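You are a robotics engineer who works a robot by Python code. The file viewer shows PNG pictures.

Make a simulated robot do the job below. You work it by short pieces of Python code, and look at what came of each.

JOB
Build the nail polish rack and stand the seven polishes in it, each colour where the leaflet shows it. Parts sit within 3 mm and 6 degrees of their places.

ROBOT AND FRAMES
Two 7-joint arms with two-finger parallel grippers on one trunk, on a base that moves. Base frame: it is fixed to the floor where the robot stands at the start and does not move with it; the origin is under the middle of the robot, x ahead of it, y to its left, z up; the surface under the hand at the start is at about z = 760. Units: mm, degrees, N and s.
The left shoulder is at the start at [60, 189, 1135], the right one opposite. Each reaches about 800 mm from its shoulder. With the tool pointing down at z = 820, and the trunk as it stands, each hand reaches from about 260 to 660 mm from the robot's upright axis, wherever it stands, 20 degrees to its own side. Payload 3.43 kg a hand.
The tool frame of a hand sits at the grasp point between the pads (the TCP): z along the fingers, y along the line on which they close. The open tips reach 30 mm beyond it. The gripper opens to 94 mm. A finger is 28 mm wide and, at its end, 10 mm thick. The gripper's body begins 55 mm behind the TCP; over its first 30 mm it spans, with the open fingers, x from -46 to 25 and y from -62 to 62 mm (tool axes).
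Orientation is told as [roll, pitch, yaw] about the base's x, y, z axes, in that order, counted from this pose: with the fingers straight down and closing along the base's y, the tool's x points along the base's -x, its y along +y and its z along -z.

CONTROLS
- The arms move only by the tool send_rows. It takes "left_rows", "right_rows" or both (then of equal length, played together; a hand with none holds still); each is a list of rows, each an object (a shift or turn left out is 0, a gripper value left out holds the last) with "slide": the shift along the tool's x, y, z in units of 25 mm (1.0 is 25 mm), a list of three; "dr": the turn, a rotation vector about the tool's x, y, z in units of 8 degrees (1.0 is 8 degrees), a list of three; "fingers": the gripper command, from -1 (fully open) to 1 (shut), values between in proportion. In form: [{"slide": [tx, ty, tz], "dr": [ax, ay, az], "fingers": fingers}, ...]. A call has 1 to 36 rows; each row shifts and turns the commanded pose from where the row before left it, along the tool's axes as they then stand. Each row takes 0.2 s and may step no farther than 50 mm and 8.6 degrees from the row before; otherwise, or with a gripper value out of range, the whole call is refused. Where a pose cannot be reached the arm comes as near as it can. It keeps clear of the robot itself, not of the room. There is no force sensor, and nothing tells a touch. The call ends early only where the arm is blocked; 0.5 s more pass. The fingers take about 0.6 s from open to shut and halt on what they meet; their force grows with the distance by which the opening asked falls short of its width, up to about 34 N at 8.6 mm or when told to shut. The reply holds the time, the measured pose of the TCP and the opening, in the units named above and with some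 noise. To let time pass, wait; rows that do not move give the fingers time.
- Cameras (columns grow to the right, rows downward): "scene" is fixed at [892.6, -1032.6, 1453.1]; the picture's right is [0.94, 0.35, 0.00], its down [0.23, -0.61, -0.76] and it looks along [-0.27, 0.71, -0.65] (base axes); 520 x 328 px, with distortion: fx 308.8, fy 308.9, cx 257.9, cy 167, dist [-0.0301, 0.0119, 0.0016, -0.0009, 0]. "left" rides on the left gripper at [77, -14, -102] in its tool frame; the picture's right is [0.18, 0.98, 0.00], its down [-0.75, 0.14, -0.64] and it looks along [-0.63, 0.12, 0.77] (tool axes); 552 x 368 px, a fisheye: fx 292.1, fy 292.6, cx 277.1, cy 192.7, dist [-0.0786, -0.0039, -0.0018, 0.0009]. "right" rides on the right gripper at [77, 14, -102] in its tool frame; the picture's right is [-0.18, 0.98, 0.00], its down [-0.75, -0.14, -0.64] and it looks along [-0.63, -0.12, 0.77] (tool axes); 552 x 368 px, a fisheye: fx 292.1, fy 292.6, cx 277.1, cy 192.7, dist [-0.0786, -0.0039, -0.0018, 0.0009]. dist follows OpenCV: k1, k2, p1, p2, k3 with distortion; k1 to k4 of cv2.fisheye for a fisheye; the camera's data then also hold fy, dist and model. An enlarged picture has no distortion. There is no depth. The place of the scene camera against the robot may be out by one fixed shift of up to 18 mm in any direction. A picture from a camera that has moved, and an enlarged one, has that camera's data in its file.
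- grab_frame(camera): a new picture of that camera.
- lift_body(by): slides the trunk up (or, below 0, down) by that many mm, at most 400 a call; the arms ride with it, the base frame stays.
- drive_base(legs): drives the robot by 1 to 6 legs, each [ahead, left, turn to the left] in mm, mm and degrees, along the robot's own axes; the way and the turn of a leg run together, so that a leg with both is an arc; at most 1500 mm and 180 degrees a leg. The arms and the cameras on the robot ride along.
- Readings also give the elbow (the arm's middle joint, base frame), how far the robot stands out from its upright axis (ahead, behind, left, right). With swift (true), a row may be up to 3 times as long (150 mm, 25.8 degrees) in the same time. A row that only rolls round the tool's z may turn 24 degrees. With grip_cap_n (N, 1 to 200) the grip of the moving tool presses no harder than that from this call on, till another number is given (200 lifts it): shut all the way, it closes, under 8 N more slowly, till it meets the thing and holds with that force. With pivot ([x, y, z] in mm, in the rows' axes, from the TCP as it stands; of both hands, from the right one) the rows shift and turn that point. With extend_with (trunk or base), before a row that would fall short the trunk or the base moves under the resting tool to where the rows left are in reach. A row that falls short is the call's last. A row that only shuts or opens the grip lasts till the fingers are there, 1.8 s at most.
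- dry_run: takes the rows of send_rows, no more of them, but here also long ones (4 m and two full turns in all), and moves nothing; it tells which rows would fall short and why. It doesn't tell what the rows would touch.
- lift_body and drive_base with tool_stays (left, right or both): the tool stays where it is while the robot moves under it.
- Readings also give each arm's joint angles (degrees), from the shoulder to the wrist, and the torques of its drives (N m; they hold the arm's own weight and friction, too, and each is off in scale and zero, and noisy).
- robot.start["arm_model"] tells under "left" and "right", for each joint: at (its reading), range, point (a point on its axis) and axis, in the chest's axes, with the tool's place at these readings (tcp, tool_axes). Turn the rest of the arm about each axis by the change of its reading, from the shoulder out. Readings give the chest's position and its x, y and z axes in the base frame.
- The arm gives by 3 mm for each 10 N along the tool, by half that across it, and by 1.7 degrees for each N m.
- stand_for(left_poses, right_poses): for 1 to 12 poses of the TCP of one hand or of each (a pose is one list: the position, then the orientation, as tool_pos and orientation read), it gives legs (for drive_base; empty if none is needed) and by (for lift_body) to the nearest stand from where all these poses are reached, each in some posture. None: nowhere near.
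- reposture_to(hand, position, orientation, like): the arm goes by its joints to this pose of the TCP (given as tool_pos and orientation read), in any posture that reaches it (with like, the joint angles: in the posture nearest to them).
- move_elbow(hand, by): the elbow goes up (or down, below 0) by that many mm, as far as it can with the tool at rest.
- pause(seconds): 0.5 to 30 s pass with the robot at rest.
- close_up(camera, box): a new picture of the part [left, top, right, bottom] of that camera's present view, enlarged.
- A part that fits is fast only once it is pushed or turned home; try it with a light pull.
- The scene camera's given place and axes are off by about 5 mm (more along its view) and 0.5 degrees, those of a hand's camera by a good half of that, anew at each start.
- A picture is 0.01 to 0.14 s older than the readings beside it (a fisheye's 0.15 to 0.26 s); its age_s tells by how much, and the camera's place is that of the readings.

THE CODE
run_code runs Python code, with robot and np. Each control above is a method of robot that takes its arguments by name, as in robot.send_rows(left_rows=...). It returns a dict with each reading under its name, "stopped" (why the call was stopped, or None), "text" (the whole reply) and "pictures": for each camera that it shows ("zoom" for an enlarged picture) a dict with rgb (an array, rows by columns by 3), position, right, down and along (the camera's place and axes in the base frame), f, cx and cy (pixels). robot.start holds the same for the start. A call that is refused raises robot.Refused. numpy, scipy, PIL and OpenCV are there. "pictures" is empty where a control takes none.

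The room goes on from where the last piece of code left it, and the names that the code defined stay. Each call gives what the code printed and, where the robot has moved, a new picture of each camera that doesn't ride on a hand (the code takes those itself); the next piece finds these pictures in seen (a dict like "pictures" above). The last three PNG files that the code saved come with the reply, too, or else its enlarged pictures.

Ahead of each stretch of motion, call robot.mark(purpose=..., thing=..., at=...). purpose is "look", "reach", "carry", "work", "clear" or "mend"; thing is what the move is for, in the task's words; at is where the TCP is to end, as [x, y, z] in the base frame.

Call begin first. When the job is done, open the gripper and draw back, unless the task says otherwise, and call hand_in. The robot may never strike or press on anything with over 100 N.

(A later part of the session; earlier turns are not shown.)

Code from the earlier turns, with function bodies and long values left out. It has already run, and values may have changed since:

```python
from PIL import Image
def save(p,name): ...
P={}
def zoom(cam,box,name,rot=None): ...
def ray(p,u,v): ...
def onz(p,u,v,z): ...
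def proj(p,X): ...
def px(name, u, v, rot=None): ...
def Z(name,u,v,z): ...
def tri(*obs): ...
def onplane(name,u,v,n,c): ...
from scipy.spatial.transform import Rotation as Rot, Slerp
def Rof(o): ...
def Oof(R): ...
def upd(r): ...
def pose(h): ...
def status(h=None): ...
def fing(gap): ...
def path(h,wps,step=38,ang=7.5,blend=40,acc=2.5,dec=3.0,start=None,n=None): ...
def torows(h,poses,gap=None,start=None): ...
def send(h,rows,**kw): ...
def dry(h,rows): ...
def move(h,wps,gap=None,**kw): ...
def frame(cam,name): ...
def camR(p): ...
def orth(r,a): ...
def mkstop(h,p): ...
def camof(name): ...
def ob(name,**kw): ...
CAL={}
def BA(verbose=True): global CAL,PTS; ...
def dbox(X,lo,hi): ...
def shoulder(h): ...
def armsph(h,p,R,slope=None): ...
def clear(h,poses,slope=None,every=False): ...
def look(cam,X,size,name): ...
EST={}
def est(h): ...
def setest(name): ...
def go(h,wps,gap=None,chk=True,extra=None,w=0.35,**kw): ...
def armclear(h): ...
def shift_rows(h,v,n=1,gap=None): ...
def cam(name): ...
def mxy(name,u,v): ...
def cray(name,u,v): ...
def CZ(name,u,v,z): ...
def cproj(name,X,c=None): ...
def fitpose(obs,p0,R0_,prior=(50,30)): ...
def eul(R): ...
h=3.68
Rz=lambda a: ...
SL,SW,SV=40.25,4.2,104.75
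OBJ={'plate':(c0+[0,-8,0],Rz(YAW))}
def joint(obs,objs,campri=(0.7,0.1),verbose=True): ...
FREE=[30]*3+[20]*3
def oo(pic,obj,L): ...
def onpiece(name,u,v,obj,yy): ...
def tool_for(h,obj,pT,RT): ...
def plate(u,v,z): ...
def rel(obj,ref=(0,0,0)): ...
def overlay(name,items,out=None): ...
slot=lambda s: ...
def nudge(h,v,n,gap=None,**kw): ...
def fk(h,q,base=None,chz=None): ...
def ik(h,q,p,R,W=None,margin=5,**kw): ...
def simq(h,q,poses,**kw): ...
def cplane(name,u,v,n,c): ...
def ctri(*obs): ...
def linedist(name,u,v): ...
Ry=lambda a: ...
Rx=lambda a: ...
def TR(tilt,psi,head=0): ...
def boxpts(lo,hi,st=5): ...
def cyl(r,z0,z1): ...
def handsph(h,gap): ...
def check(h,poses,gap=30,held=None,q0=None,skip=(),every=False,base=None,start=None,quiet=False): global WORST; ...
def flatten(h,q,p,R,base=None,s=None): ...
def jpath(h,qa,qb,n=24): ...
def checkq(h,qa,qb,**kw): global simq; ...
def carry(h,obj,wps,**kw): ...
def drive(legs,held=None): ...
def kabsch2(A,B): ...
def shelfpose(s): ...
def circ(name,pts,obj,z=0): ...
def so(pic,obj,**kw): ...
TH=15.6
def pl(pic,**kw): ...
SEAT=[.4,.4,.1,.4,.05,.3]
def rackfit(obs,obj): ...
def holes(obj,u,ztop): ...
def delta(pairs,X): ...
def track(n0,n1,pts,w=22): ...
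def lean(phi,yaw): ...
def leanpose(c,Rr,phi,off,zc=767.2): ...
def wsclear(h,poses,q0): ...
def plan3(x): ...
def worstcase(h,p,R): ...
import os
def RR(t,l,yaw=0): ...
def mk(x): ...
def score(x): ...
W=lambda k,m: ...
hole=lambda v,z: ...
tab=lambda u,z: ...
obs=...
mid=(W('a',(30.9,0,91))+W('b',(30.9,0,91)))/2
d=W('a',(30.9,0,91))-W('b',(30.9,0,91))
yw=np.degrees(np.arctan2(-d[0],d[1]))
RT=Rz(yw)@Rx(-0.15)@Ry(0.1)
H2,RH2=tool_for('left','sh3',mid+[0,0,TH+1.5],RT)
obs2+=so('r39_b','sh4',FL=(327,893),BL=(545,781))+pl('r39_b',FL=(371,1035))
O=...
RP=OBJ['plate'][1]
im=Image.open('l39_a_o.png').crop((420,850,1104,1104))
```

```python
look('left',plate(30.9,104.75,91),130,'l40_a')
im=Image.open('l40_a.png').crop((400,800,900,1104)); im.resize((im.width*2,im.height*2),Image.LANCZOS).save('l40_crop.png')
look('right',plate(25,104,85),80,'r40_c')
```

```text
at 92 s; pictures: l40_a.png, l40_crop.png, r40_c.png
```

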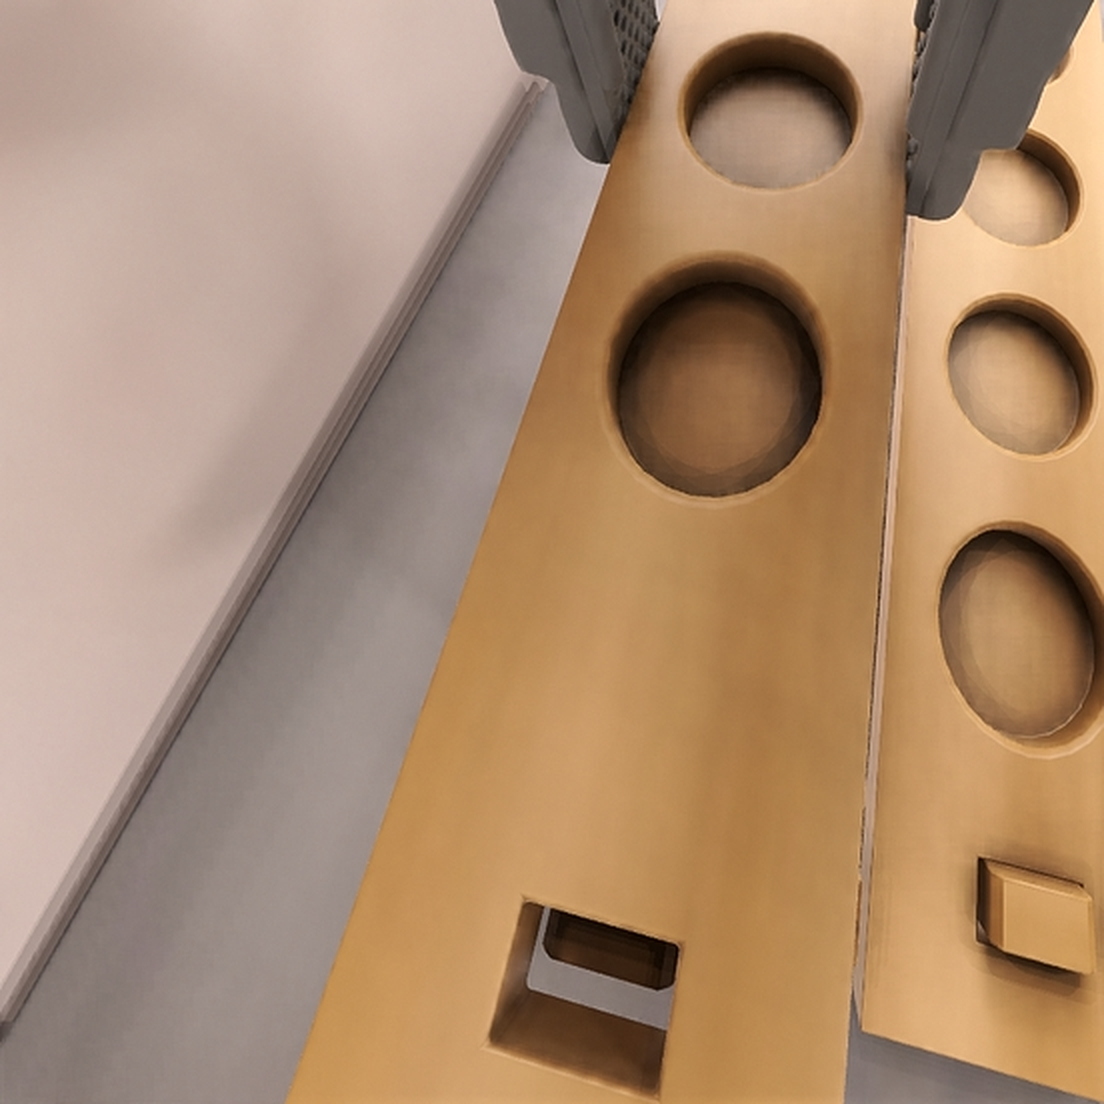

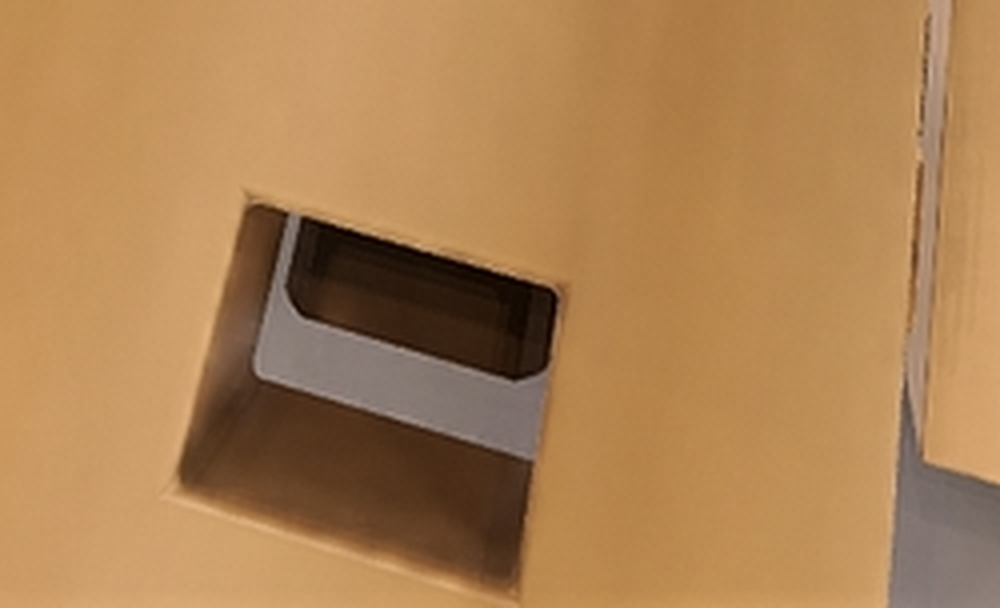

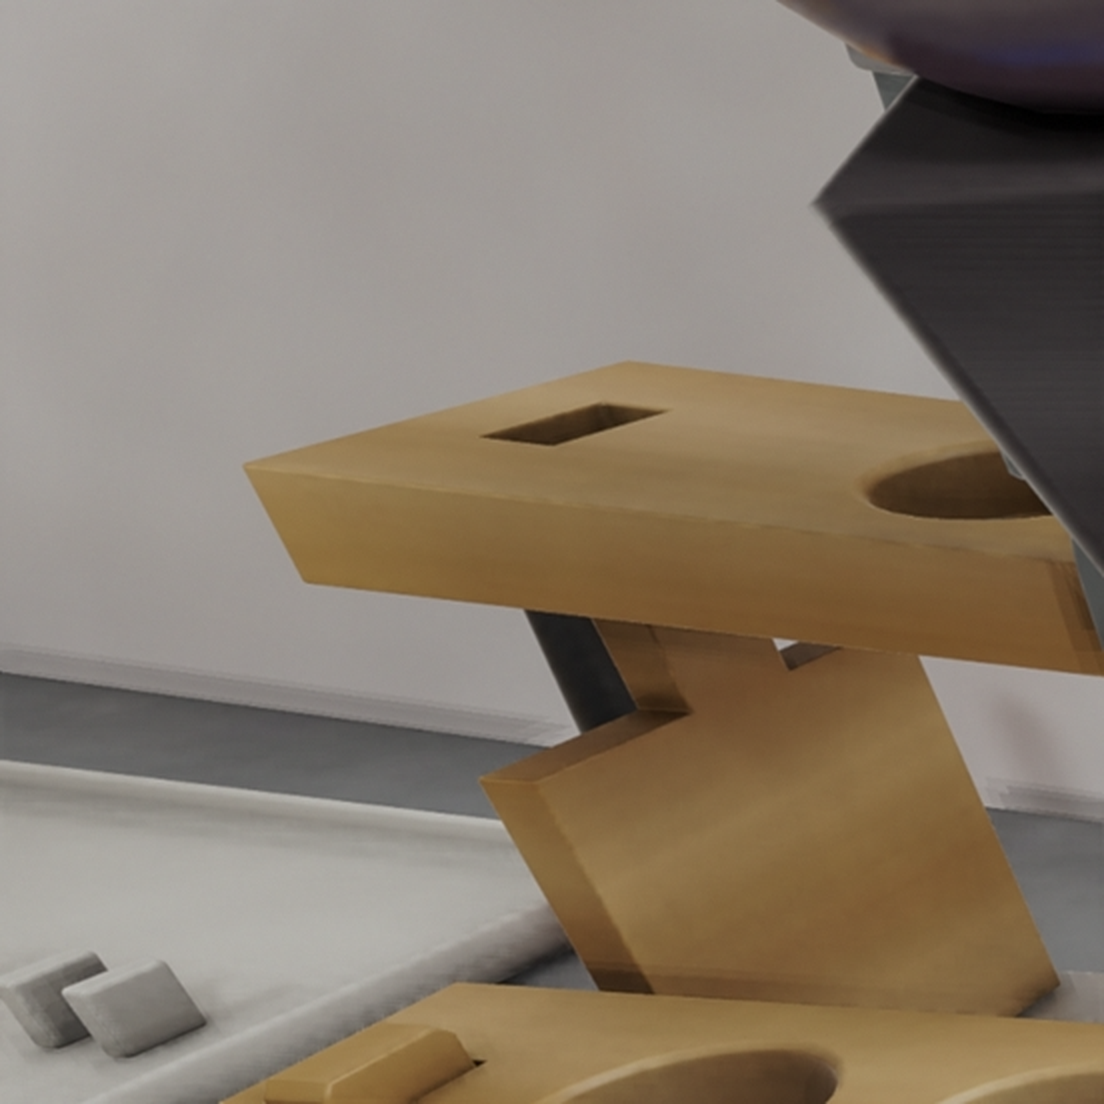

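```python
obs3=so('l40_a','sh3',fBR=(524,900),fFR=(682,944),fBL=(488,1043),fFL=(659,1096))+oo('l40_a','sh3',[((8.45,109.3,-TH),(525,987))])+oo('l40_a','a',[((38.8,h,89),(540,956)),((23,h,89),(671,993))])+so('l40_a','sh4',fBR=(977,857),fBL=(976,943),BL=(863,1030))
obs3+=so('s40_b','sh3',FR=(218,430),BR=(651,505),nFL=(380,312),nBL=(524,336),nBR=(515,400),nFR=(372,376))+oo('s40_b','sh3',[((-25.9,-121.4,-TH),(209,506)),((25.9,-121.4,-TH),(635,582))])
obs3+=oo('s40_b','b',[((0,-h,67.4),(175,462)),((0,h,67.4),(182,418)),((60,-h,67.4),(658,547))])
obs3+=so('r40_c','sh3',FL=(242,464),BL=(630,360),fFL=(480,436),fBR=(672,410),fFR=(552,446),fBL=(602,402))+oo('r40_c','sh3',[((-25.9,121.4,-TH),(305,582))])
obs3+=oo('r40_c','a',[((0,h,67.4),(478,777)),((0,-h,67.4),(536,783)),((23,-h,67.4),(692,712)),((38.8,-h,67.4),(788,671))])
obs3+=so('r40_c','sh4',BL=(460,982))
SE2=[.4,.4,.1,1.,.05,.3]
O=joint(obs3,{'plate':OBJ['plate']+([.5,.5,.05,.01,.01,.2],),'a':OBJ['a']+(SE2,),'b':OBJ['b']+(SE2,),'sh4':OBJ['sh4']+([.4,.4,.2,.1,.1,.2],),'sh3':OBJ['sh3']+(FREE,)})
OBJ.update(O); RP=OBJ['plate'][1]; dA,dB=holes('sh3',30.9,91); print(est('left')[0],Oof(est('left')[1])); print(CAL['T'][mkstop('left',P['l40_a'])][0],Oof(CAL['T'][mkstop('left',P['l40_a'])][1]))
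overlay('l40_a',[('sh3',hole(104.9,0),(0,255,0)),('sh3',hole(104.9,-TH),(0,255,255)),('a',tab(30.9,89),(0,0,255))])
im=Image.open('l40_a_o.png').crop((400,800,900,1104)); im.resize((im.width*2,im.height*2),Image.LANCZOS).save('l40_crop.png'); os.remove('l40_a_o.png')
look('scene',plate(30.9,-104.75,91),70,'s40_c')
```

```text
rms px 1.63 [('l40_a', (8.45, 100.5, 0), array([1.5, 3.8])), ('s40_b', (-8.45, -100.5, 0), array([1.8, 4.9])), ('s40_b', (8.45, -100.5, 0), array([-3.1,  4.3]))]
plate [ 802.27 -419.49  783.59] [ 0.  -0.   7.6] sd [0.5  0.5  0.05 0.01 0.01 0.2 ]
a [ 788.83 -315.53  783.62] [-0.49  0.06  7.68] sd [0.31 0.38 0.1  0.34 0.05 0.26]
b [ 816.15 -522.89  783.6 ] [-1.31  0.17  7.71] sd [0.16 0.4  0.1  0.39 0.05 0.24]
sh4 [ 772.28 -422.43  820.74] [ 0.09 -0.02  7.49] sd [0.37 0.32 0.19 0.09 0.1  0.17]
sh3 [ 832.93 -414.4   883.06] [ 3.97 -0.21  7.67] sd [0.17 0.36 0.27 0.13 0.24 0.09]
hole - tab top: left [-0.46  1.08  0.17] right [  0.03  -0.38 -14.25] angles [ 3.96 -0.21  0.07]
[ 833.5 -418.3  898.8] [  0.1   1.9 -82.7]
[ 833.2 -417.8  900.8] [  0.1   2.9 -82.7]
at 92 s; pictures: l40_crop.png, s40_c.png
```

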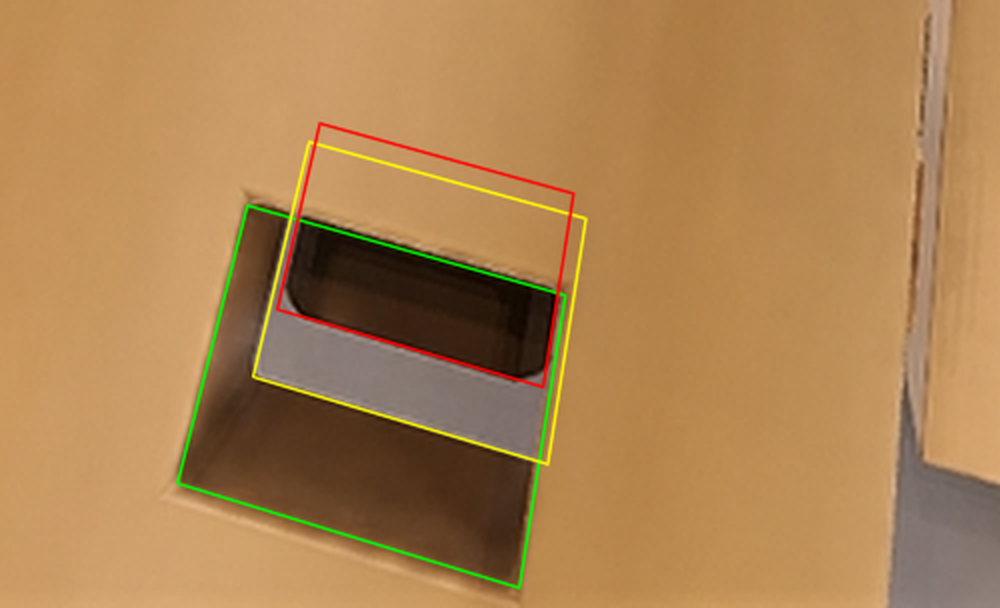

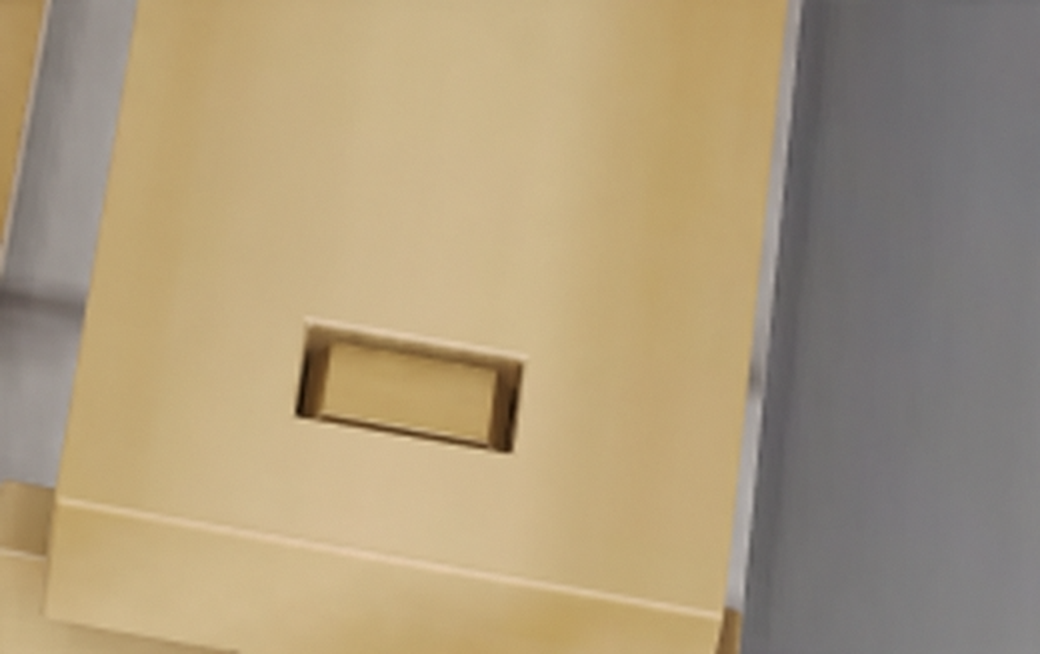

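```python
Tact=CAL['T'][mkstop('left',P['l40_a'])]
pS,RS=OBJ['sh3']; REL=(Tact[1].T@(pS-Tact[0]),Tact[1].T@RS)
def toolfrom(pS,RS): Rt=RS@REL[1].T; return pS-Rt@REL[0],Rt
def shelf_at(tilt,dv,dz,du=0):
    RS=Rz(7.6)@Rx(tilt); return W('a',(30.9,0,91))+RP@np.array([du,dv,dz])-RS@np.array([0,104.9,-TH]),RS
w1=toolfrom(*shelf_at(4.2,1.0,1.2,-0.3)); w2=toolfrom(*shelf_at(4.2,-0.25,1.2,0))
print(est('left')[0],w1[0],Oof(w1[1]),w2[0])
robot.mark(purpose='mend',thing='upper shelf',at=[float(v) for v in w2[0]])
rows=torows('left',[w1,w1,w2,w2],start=est('left')); r=send('left',rows); EST['left']=w2; OBJ['sh3']=shelf_at(4.2,-0.25,1.2,0); status('left')
look('left',plate(30.9,104.75,91),130,'l41_a'); look('scene',plate(30.9,-104.75,91),130,'s41_b'); look('right',plate(25,104,85),80,'r41_c')
```

```text
[ 833.5 -418.3  898.8] [ 833.4 -417.9  901.4] [ -0.1   3.1 -82.8] [ 833.8 -419.1  901.4]
t 92.9 stopped None base [276.2, -440.5, 0.2] chest [278.9, -443.6, 1133.2]
left [834.2, -419.0, 900.7] [0.0, 3.3, -82.9] gap 51.4 q [-19.5, 56.8, 11.7, 59.4, -3.7, 53.7, -61.3] elbow [615.6, -351.4, 1248.7] tau [1.67, -23.36, -9.99, -4.91, -0.09, 0.02, 0.18]
at 93 s; pictures: scene, l41_a.png, s41_b.png, r41_c.png
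```

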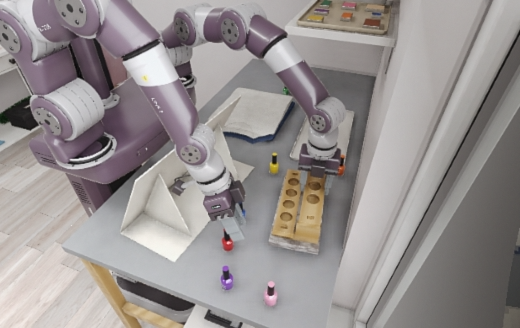

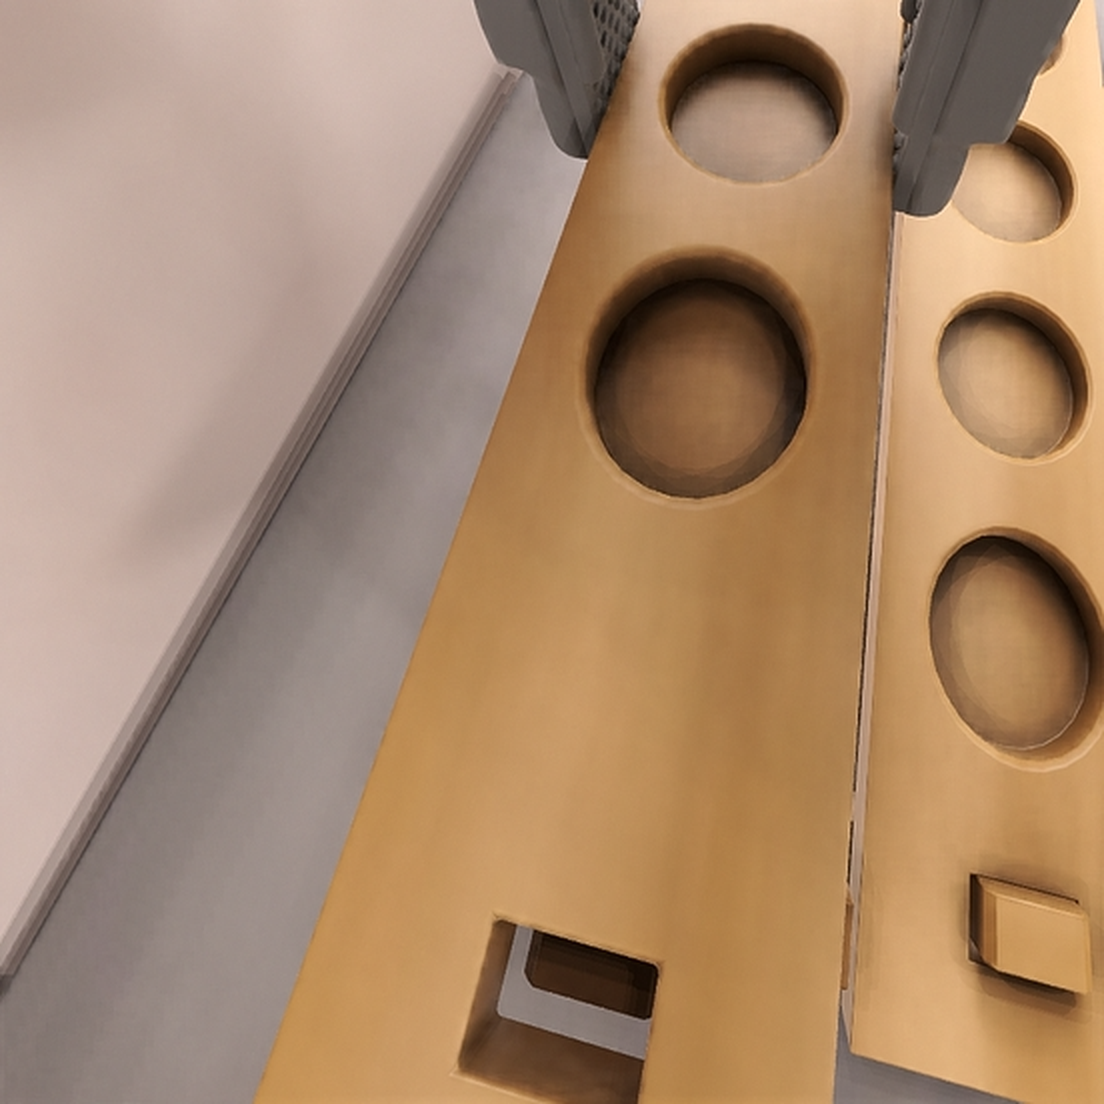

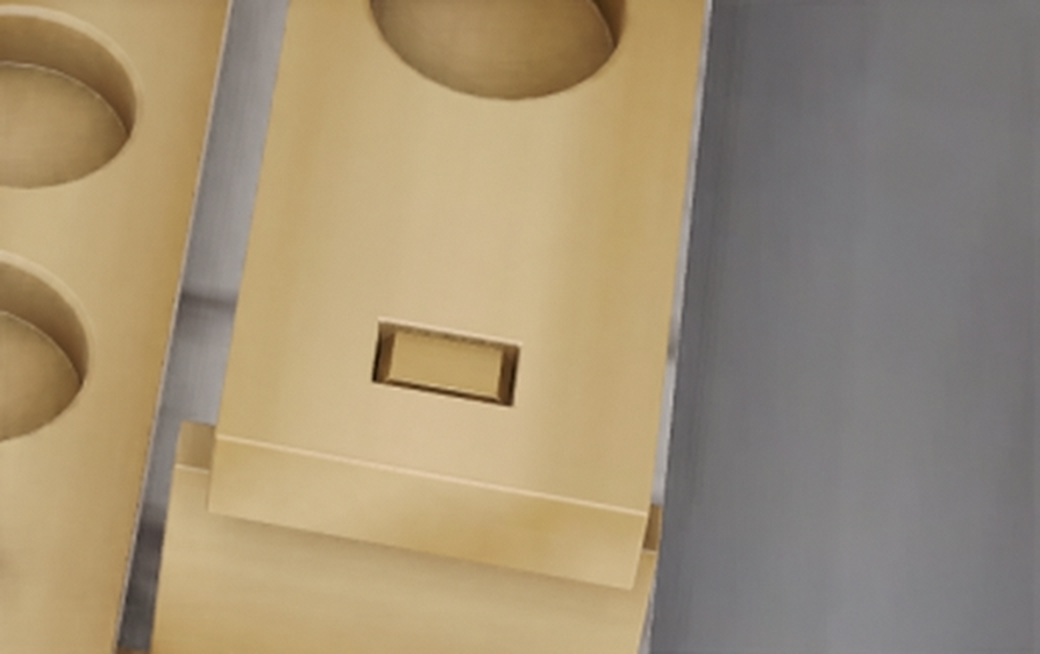

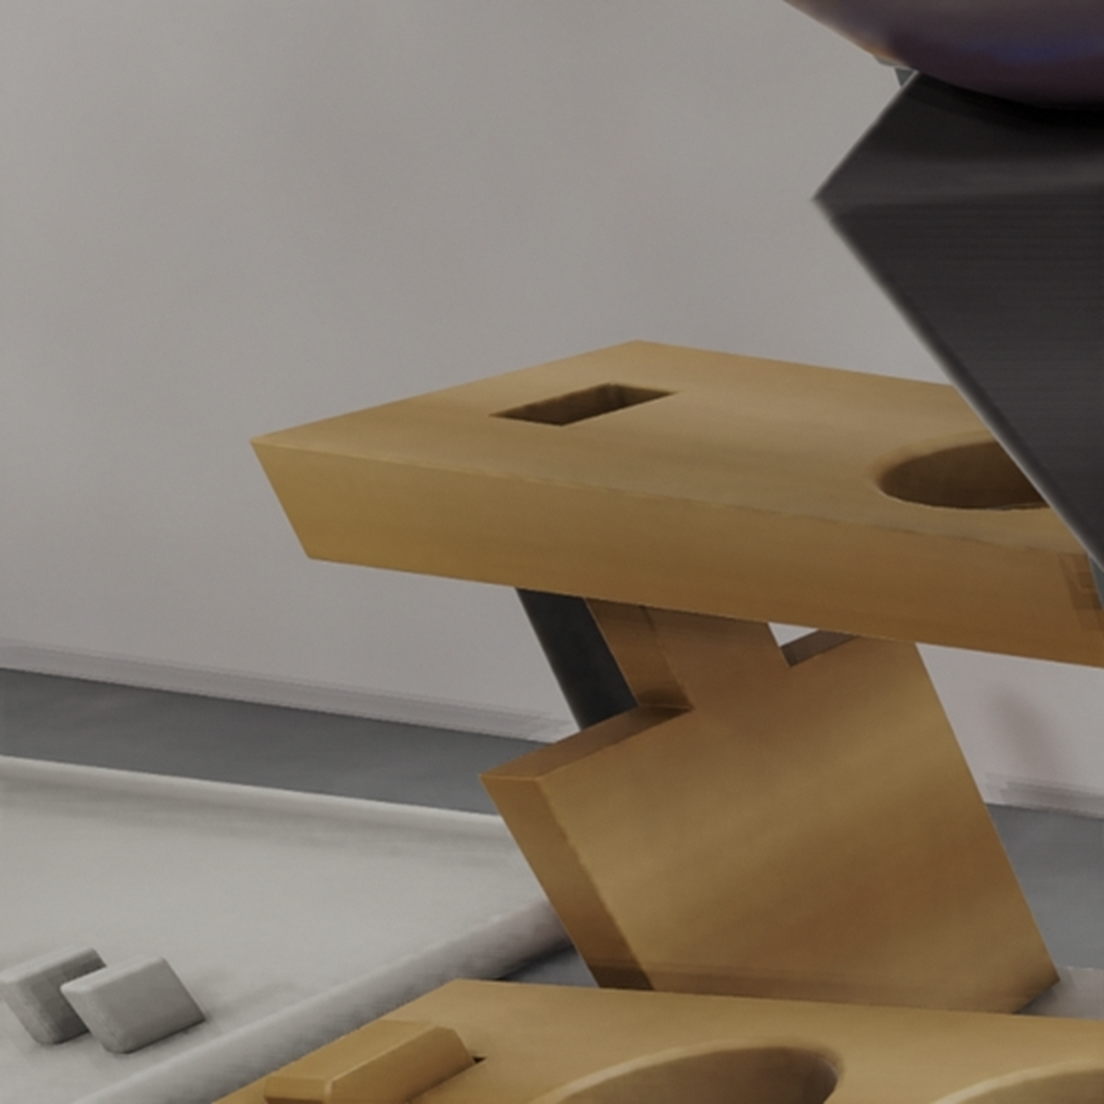

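```python
obs4=so('l41_a','sh3',fBR=(495,917),fFR=(660,964),fBL=(457,1070))+oo('l41_a','sh3',[((8.45,109.3,-TH),(495,1013))])+oo('l41_a','a',[((38.8,h,89),(522,983)),((23,h,89),(650,1020))])+so('l41_a','sh4',fBR=(970,874),fBL=(969,960),BL=(852,1054))
obs4+=so('s41_b','sh3',FR=(216,435),BR=(648,512),nFL=(378,318),nBL=(522,343),nBR=(513,406),nFR=(371,381))+oo('s41_b','sh3',[((-25.9,-121.4,-TH),(207,511)),((25.9,-121.4,-TH),(631,589))])
obs4+=oo('s41_b','b',[((0,-h,67.4),(174,465)),((0,h,67.4),(181,421)),((60,-h,67.4),(657,551))])
obs4+=so('r41_c','sh3',FL=(249,439),BL=(638,340),fFL=(489,415),fBR=(682,393),fFR=(562,427),fBL=(610,382))+oo('r41_c','sh3',[((-25.9,121.4,-TH),(310,557))])
obs4+=oo('r41_c','a',[((0,h,67.4),(479,774)),((0,-h,67.4),(537,780)),((23,-h,67.4),(694,708)),((38.8,-h,67.4),(790,667))])
obs4+=so('r41_c','sh4',BL=(459,979))
O=joint(obs4,{'plate':OBJ['plate']+([.5,.5,.05,.01,.01,.2],),'a':OBJ['a']+(SE2,),'b':OBJ['b']+(SE2,),'sh4':OBJ['sh4']+([.4,.4,.2,.1,.1,.2],),'sh3':OBJ['sh3']+(FREE,)})
OBJ.update(O); RP=OBJ['plate'][1]; dA,dB=holes('sh3',30.9,91); print(est('left')[0],Oof(est('left')[1])); print(CAL['T'][mkstop('left',P['l41_a'])][0],Oof(CAL['T'][mkstop('left',P['l41_a'])][1]))
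overlay('l41_a',[('sh3',hole(104.9,0),(0,255,0)),('sh3',hole(104.9,-TH),(0,255,255)),('a',tab(30.9,89),(0,0,255)),('a',tab(30.9,91),(255,0,255))])
im=Image.open('l41_a_o.png').crop((400,800,900,1104)); im.resize((im.width*2,im.height*2),Image.LANCZOS).save('l41_crop.png'); os.remove('l41_a_o.png')
look('right',plate(-30.9,104.75,42),45,'r41_t'); look('scene',plate(-30.9,-104.75,42),70,'s41_t')
```

```text
rms px 1.91 [('l41_a', (8.45, 100.5, 0), array([-0.9,  3.6])), ('l41_a', (-8.45, 100.5, 0), array([-0.5,  4. ])), ('l41_a', (8.45, 109.3, 0), array([-0.1, -4.1])), ('l41_a', (38.8, 3.68, 89), array([-4. , -1.4])), ('l41_a', (23, 3.68, 89), array([4.6, 1.1])), ('s41_b', (-8.45, -100.5, 0), array([2.4, 4.1])), ('r41_c', (8.45, 100.5, 0), array([-4.6, -1.4]))]
plate [ 802.27 -419.49  783.59] [ 0.  -0.   7.6] sd [0.5  0.5  0.05 0.01 0.01 0.2 ]
a [ 788.99 -315.48  783.63] [-0.6   0.08  7.63] sd [0.32 0.38 0.1  0.35 0.05 0.25]
b [ 816.12 -522.95  783.59] [-0.92  0.12  7.68] sd [0.16 0.38 0.1  0.37 0.05 0.23]
sh4 [ 772.3  -422.26  820.8 ] [ 0.13 -0.03  7.58] sd [0.33 0.34 0.19 0.09 0.1  0.16]
sh3 [ 833.46 -415.16  884.01] [ 4.64 -0.02  7.4 ] sd [0.18 0.38 0.29 0.14 0.25 0.1 ]
hole - tab top: left [0.25 0.16 2.35] right [ -0.    -0.25 -14.54] angles [ 4.63 -0.02 -0.2 ]
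[ 833.8 -419.1  901.4] [ -0.1   3.1 -82.8]
[ 833.8 -418.7  900.7] [ -0.1   3.3 -82.9]
at 93 s; pictures: l41_crop.png, r41_t.png, s41_t.png
```

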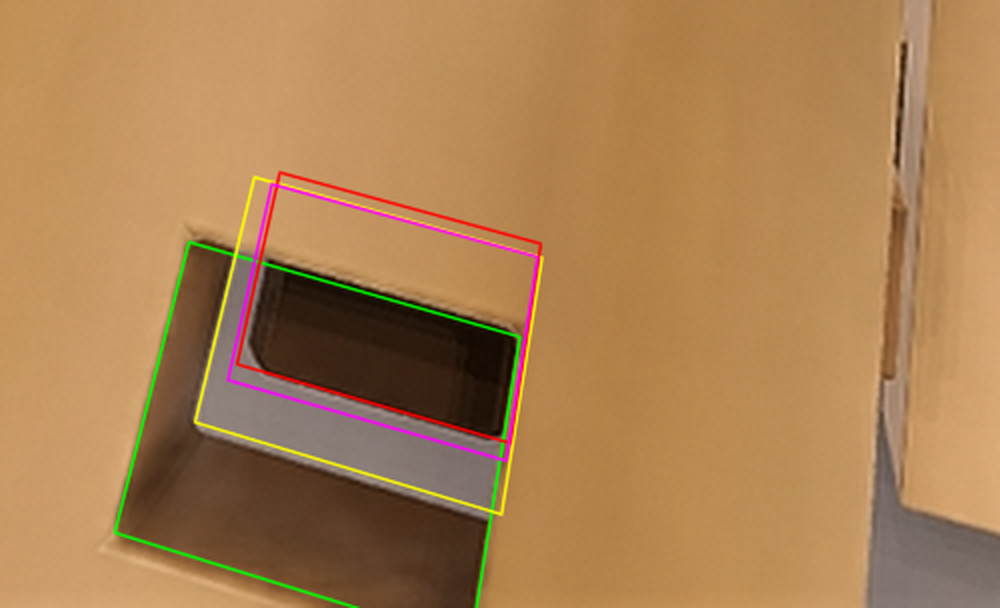

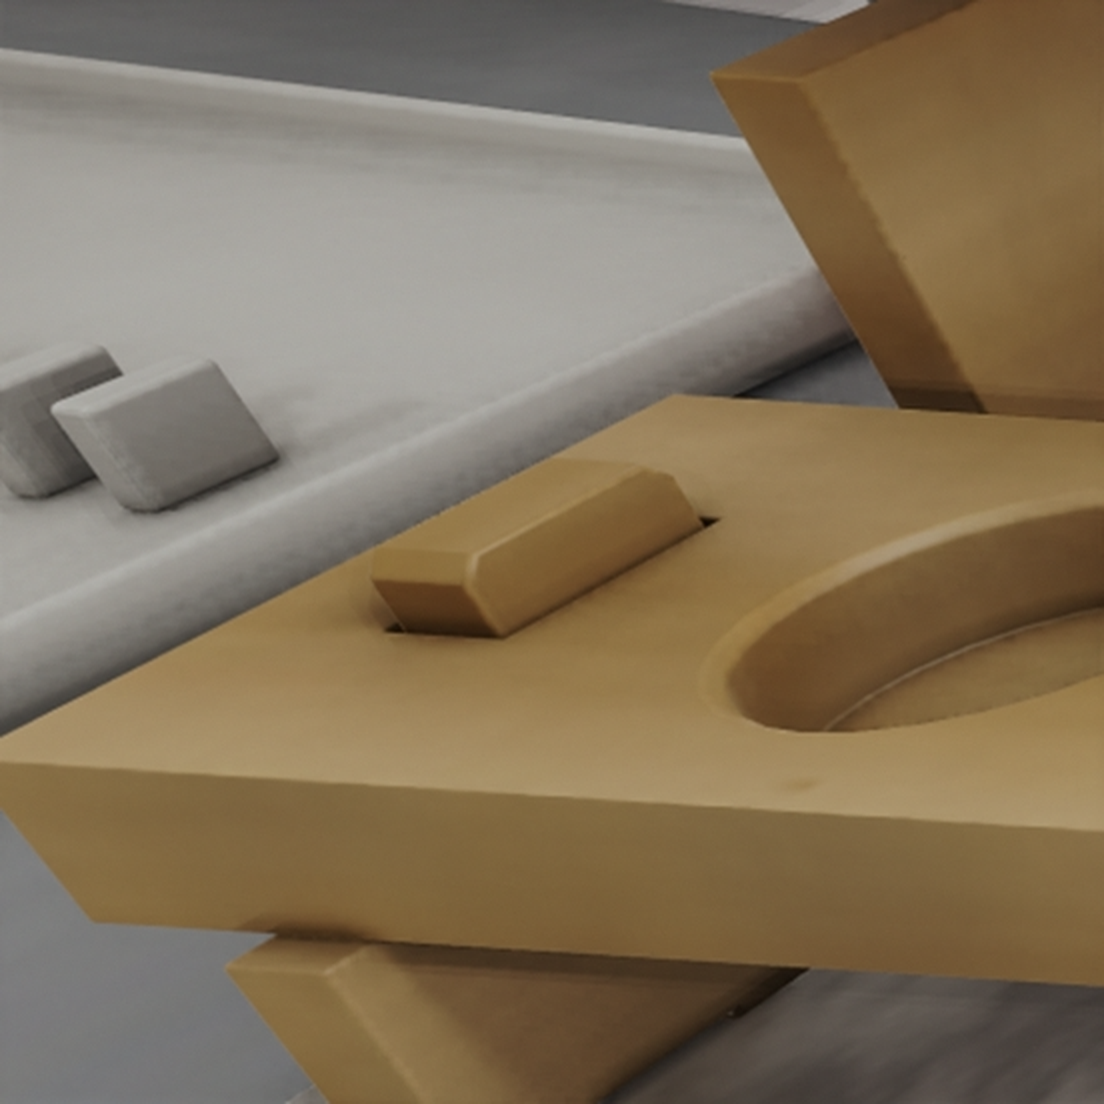

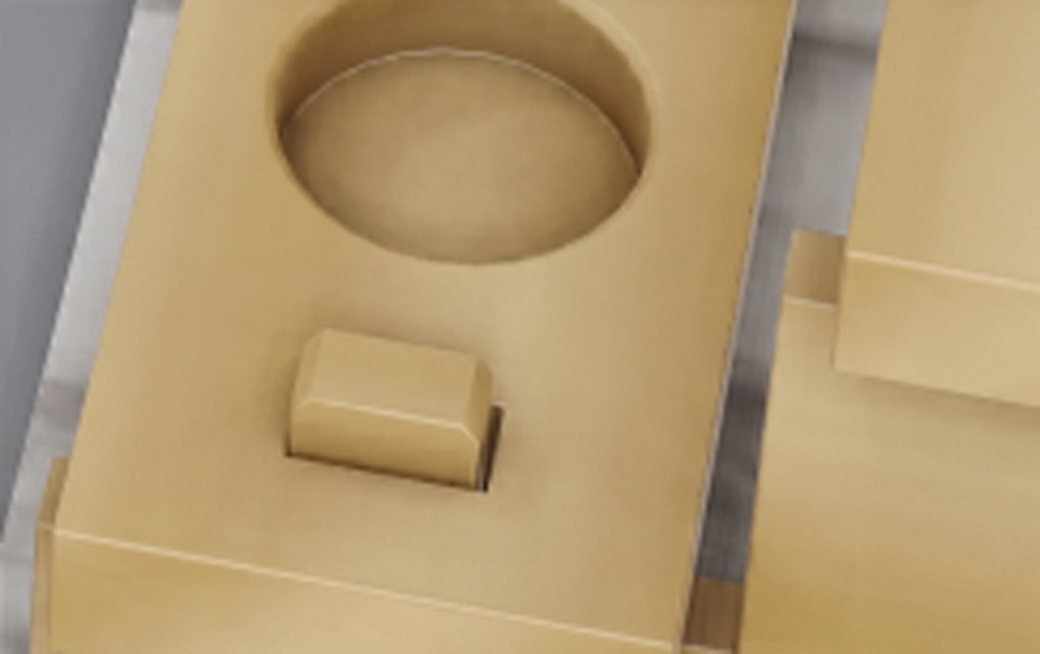

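```python
def gapv(pic,tabpts,holepts,dz):
    zt=783.6+90.6; zh=783.6+91+dz; pp=OBJ['plate'][0]
    t=[RP.T@(CZ(pic,*q,zt)-pp) for q in tabpts]; o=[RP.T@(CZ(pic,*q,zh)-pp) for q in holepts]
    with np.printoptions(precision=2): print(pic,'tab',np.array(t)[:,:2].ravel(),'hole',np.array(o)[:,:2].ravel(),'gap',round(np.mean([x[1] for x in o])-np.mean([x[1] for x in t]),2))
gapv('l41_a',[(534,986.5),(645,1019)],[(500,1015.5),(645,1059.5)],2.35)
gapv('l40_a',[(551,958.5),(657,990)],[(530,989.5),(666,1029.5)],0.1)
gapv('l39_a',[(536,990),(647,1022)],[(510,1016),(650,1056)],1.1)
gapv('l38_a',[(542,1006),(656,1040)],[(511,1014),(656,1055)],3.3)
a=Image.open('l41_a.png').crop((440,900,700,1104)); a.resize((1040,816),Image.LANCZOS).save('l41_crop.png')
```

```text
l41_a tab [ 37.41 109.01  24.73 109.04] hole [ 39.97 110.71  23.95 110.79] gap 1.73
l40_a tab [ 37.52 108.87  25.06 108.9 ] hole [ 39.   111.26  23.36 111.21] gap 2.35
l39_a tab [ 37.06 108.67  24.39 108.64] hole [ 39.03 110.5   23.44 110.4 ] gap 1.8
l38_a tab [ 37.76 108.66  24.91 108.71] hole [ 40.37 108.78  24.56 108.68] gap 0.05
at 93 s; pictures: l41_crop.png
```

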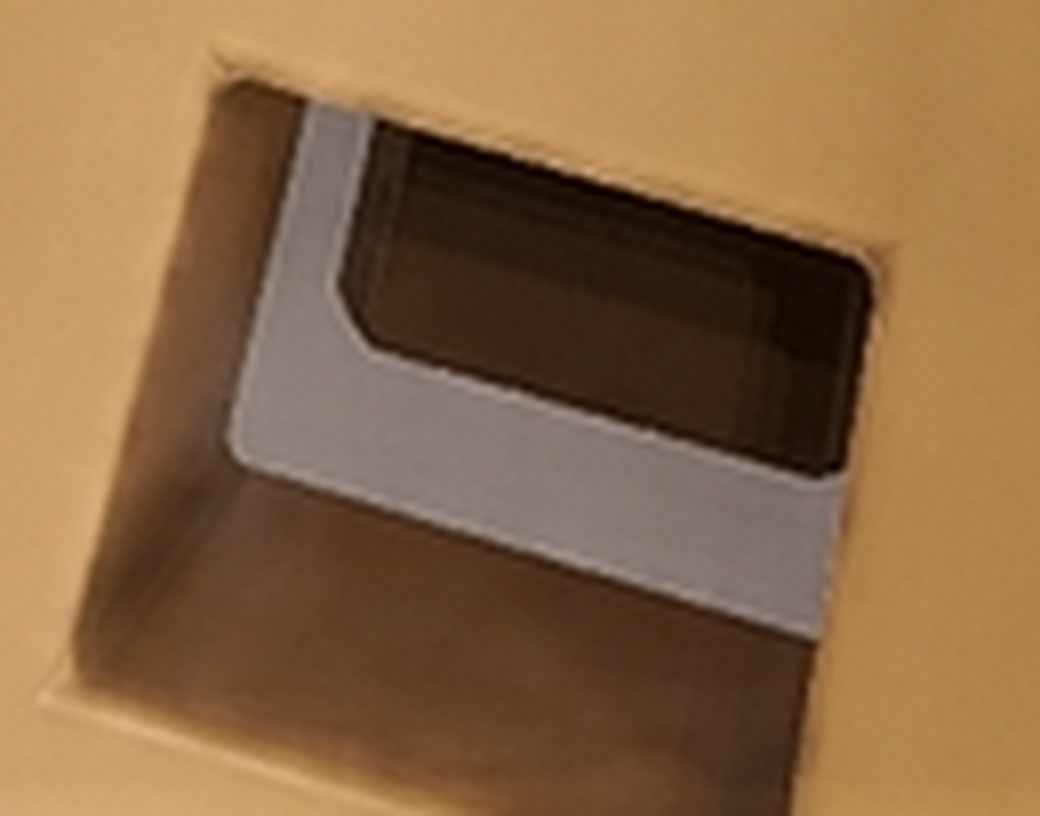

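```python
pS,RS=OBJ['sh3']; pe,Re=est('left'); REL=(Re.T@(pS-pe),Re.T@RS)
hole0=pS+RS@np.array([0,104.9,-TH]); yawS=7.5
def shelf_at(tilt,dv,dz,du=0):
    RS=Rz(yawS)@Rx(tilt); return hole0+RP@np.array([du,dv,dz])-RS@np.array([0,104.9,-TH]),RS
w2=toolfrom(*shelf_at(4.25,-1.0,-1.4,-0.35))
robot.mark(purpose='mend',thing='upper shelf',at=[float(v) for v in w2[0]])
rows=torows('left',[w2,w2],start=est('left')); r=send('left',rows); EST['left']=w2; OBJ['sh3']=shelf_at(4.25,-1.0,-1.4,-.35); status('left')
look('left',plate(30.9,104.75,91),130,'l42_a'); look('right',plate(25,104,85),80,'r42_c')
print(track('r41_c','r42_c',[(249,439),(638,340),(479,774),(459,979)]))
a=Image.open('l42_a.png').crop((440,900,700,1104)); a.resize((1040,816),Image.LANCZOS).save('l42_crop.png')
```

```text
t 93.4 stopped None base [276.2, -440.5, 0.2] chest [278.9, -443.7, 1133.1]
left [833.3, -419.2, 901.2] [0.0, 2.9, -82.9] gap 51.4 q [-19.4, 56.6, 11.8, 59.5, -3.2, 53.3, -61.7] elbow [610.6, -350.7, 1245.4] tau [1.23, -23.73, -9.67, -4.61, 0.0, -0.1, 0.23]
[(5.4, 7.5, 0.99), (3.4, 6.7, 0.98), (0.6, -0.1, 0.96), (1.2, 0.1, 0.99)]
at 93 s; pictures: scene, l42_a.png, r42_c.png, l42_crop.png
```

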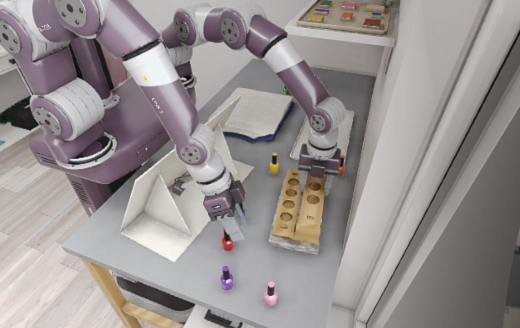

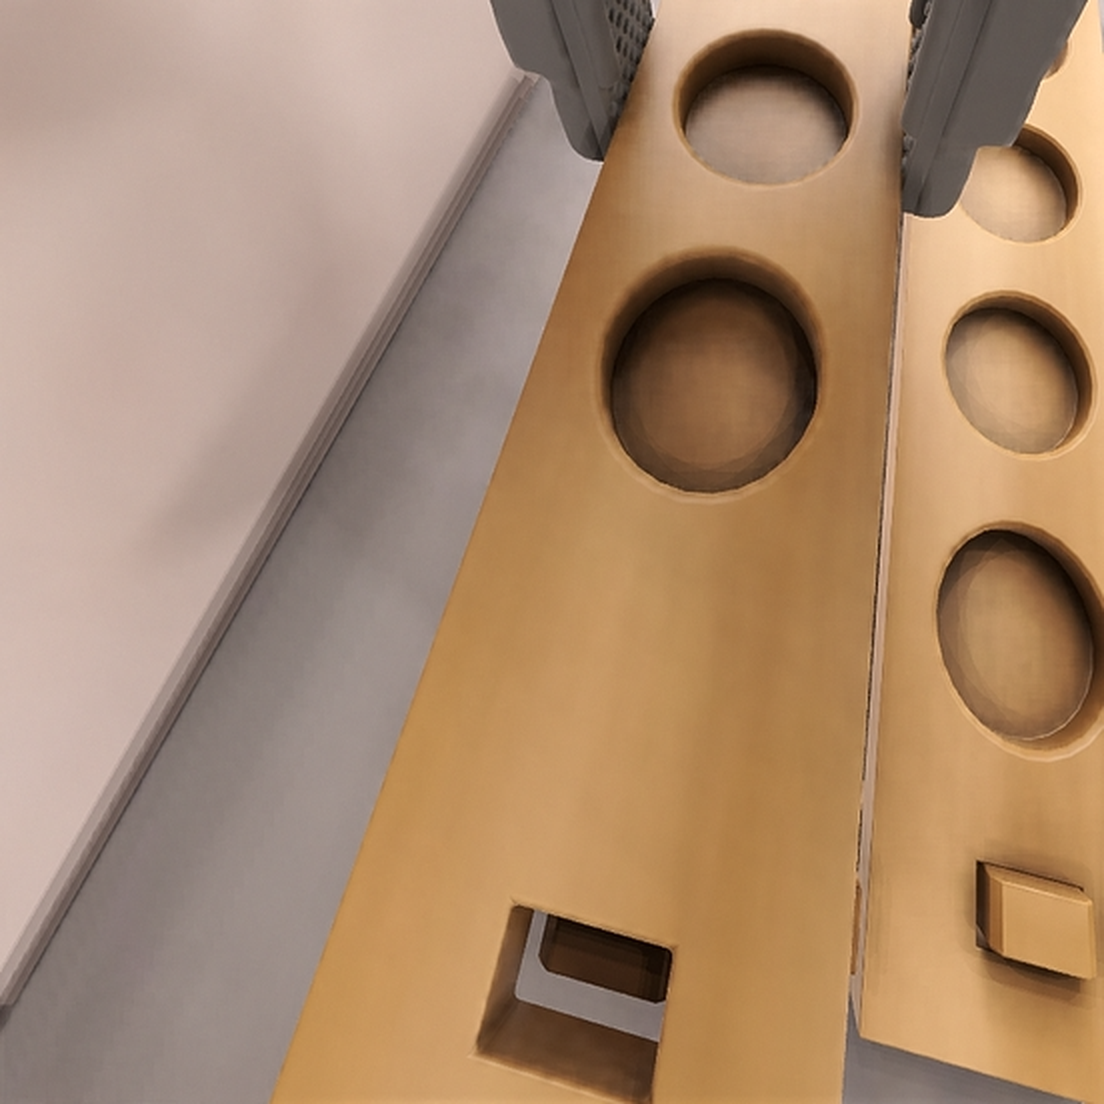

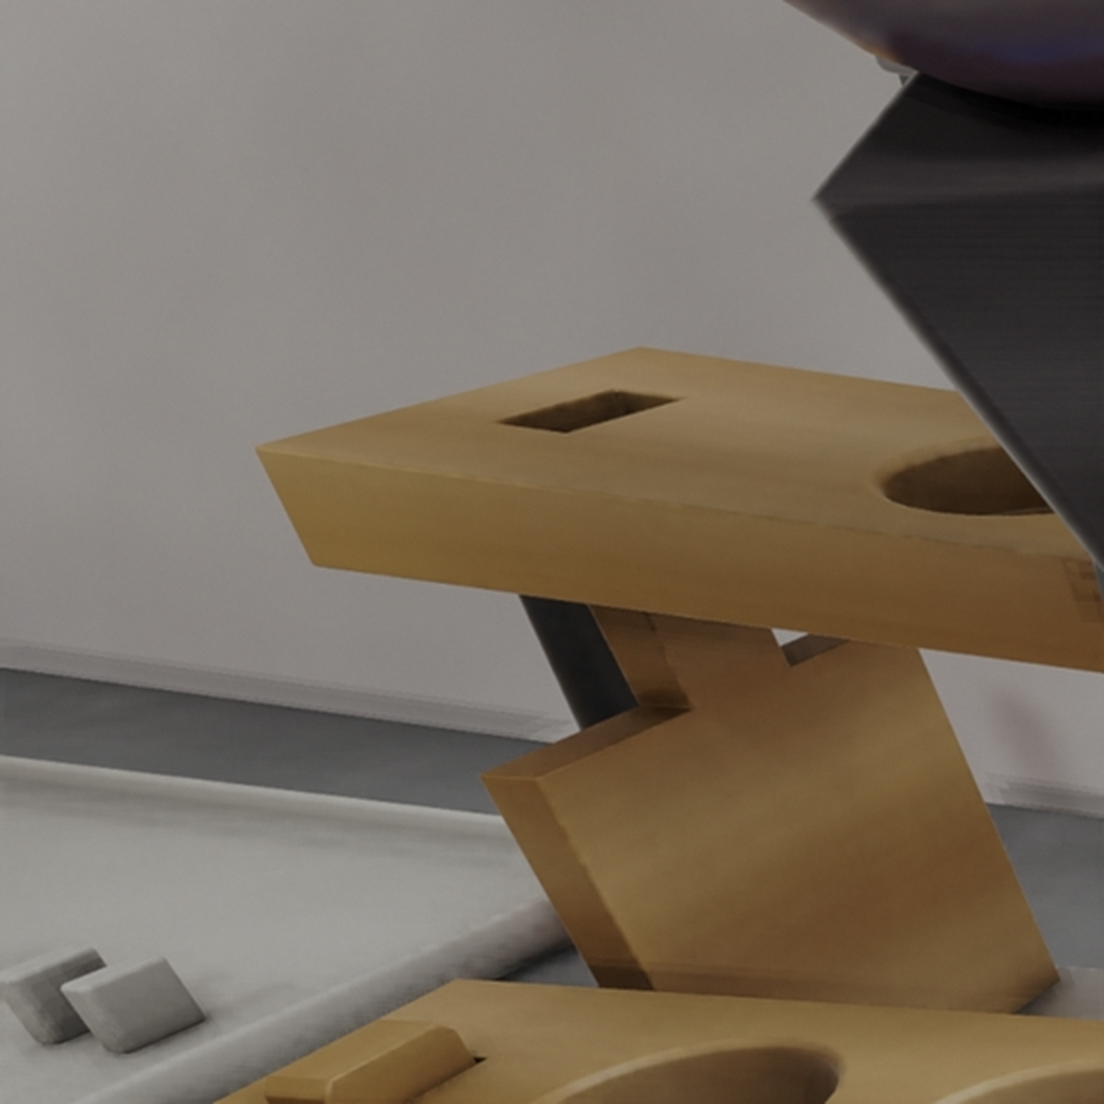

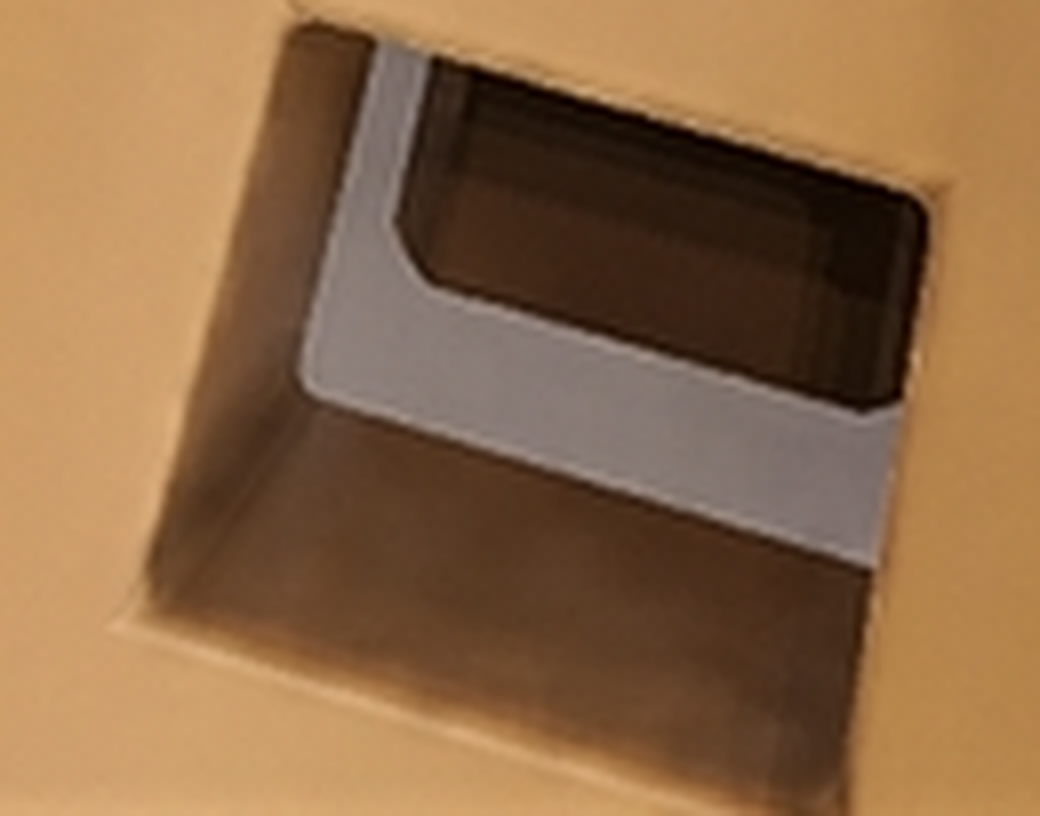

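```python
gapv('l42_a',[(547.5,971.3),(655,1003)],[(519,999.5),(657.5,1042.5)],1.35)
look('left',plate(30.9,104.75,91),130,'l43_a'); look('scene',plate(30.9,-104.75,91),130,'s43_b')
print(track('s41_b','s43_b',[(216,435),(648,512),(378,318),(174,465),(657,551)]))
a=Image.open('l43_a.png').crop((440,900,700,1104)); a.resize((1040,816),Image.LANCZOS).save('l43_crop.png')
for n in ['l39_a','l40_a','l41_a','l42_a','l43_a']: print(n,P[n]['position'],P[n].get('age_s'))
```

```text
l42_a tab [ 37.78 108.49  25.26 108.54] hole [ 39.95 110.41  24.24 110.55] gap 1.96
[(-0.8, 3.7, 0.98), (-0.1, 3.0, 0.99), (-0.3, 4.0, 0.99), (-0.9, 5.3, 0.99), (-0.6, 5.8, 0.99)]
l39_a [ 811.5 -346.4 1013.7] 0.234
l40_a [ 810.7 -348.3 1006.7] 0.231
l41_a [ 812.7 -349.8 1007.6] 0.228
l42_a [ 811.8 -349.2 1006.4] 0.26
l43_a [ 811.8 -349.2 1006.4] 0.26
at 93 s; pictures: l43_a.png, s43_b.png, l43_crop.png
```

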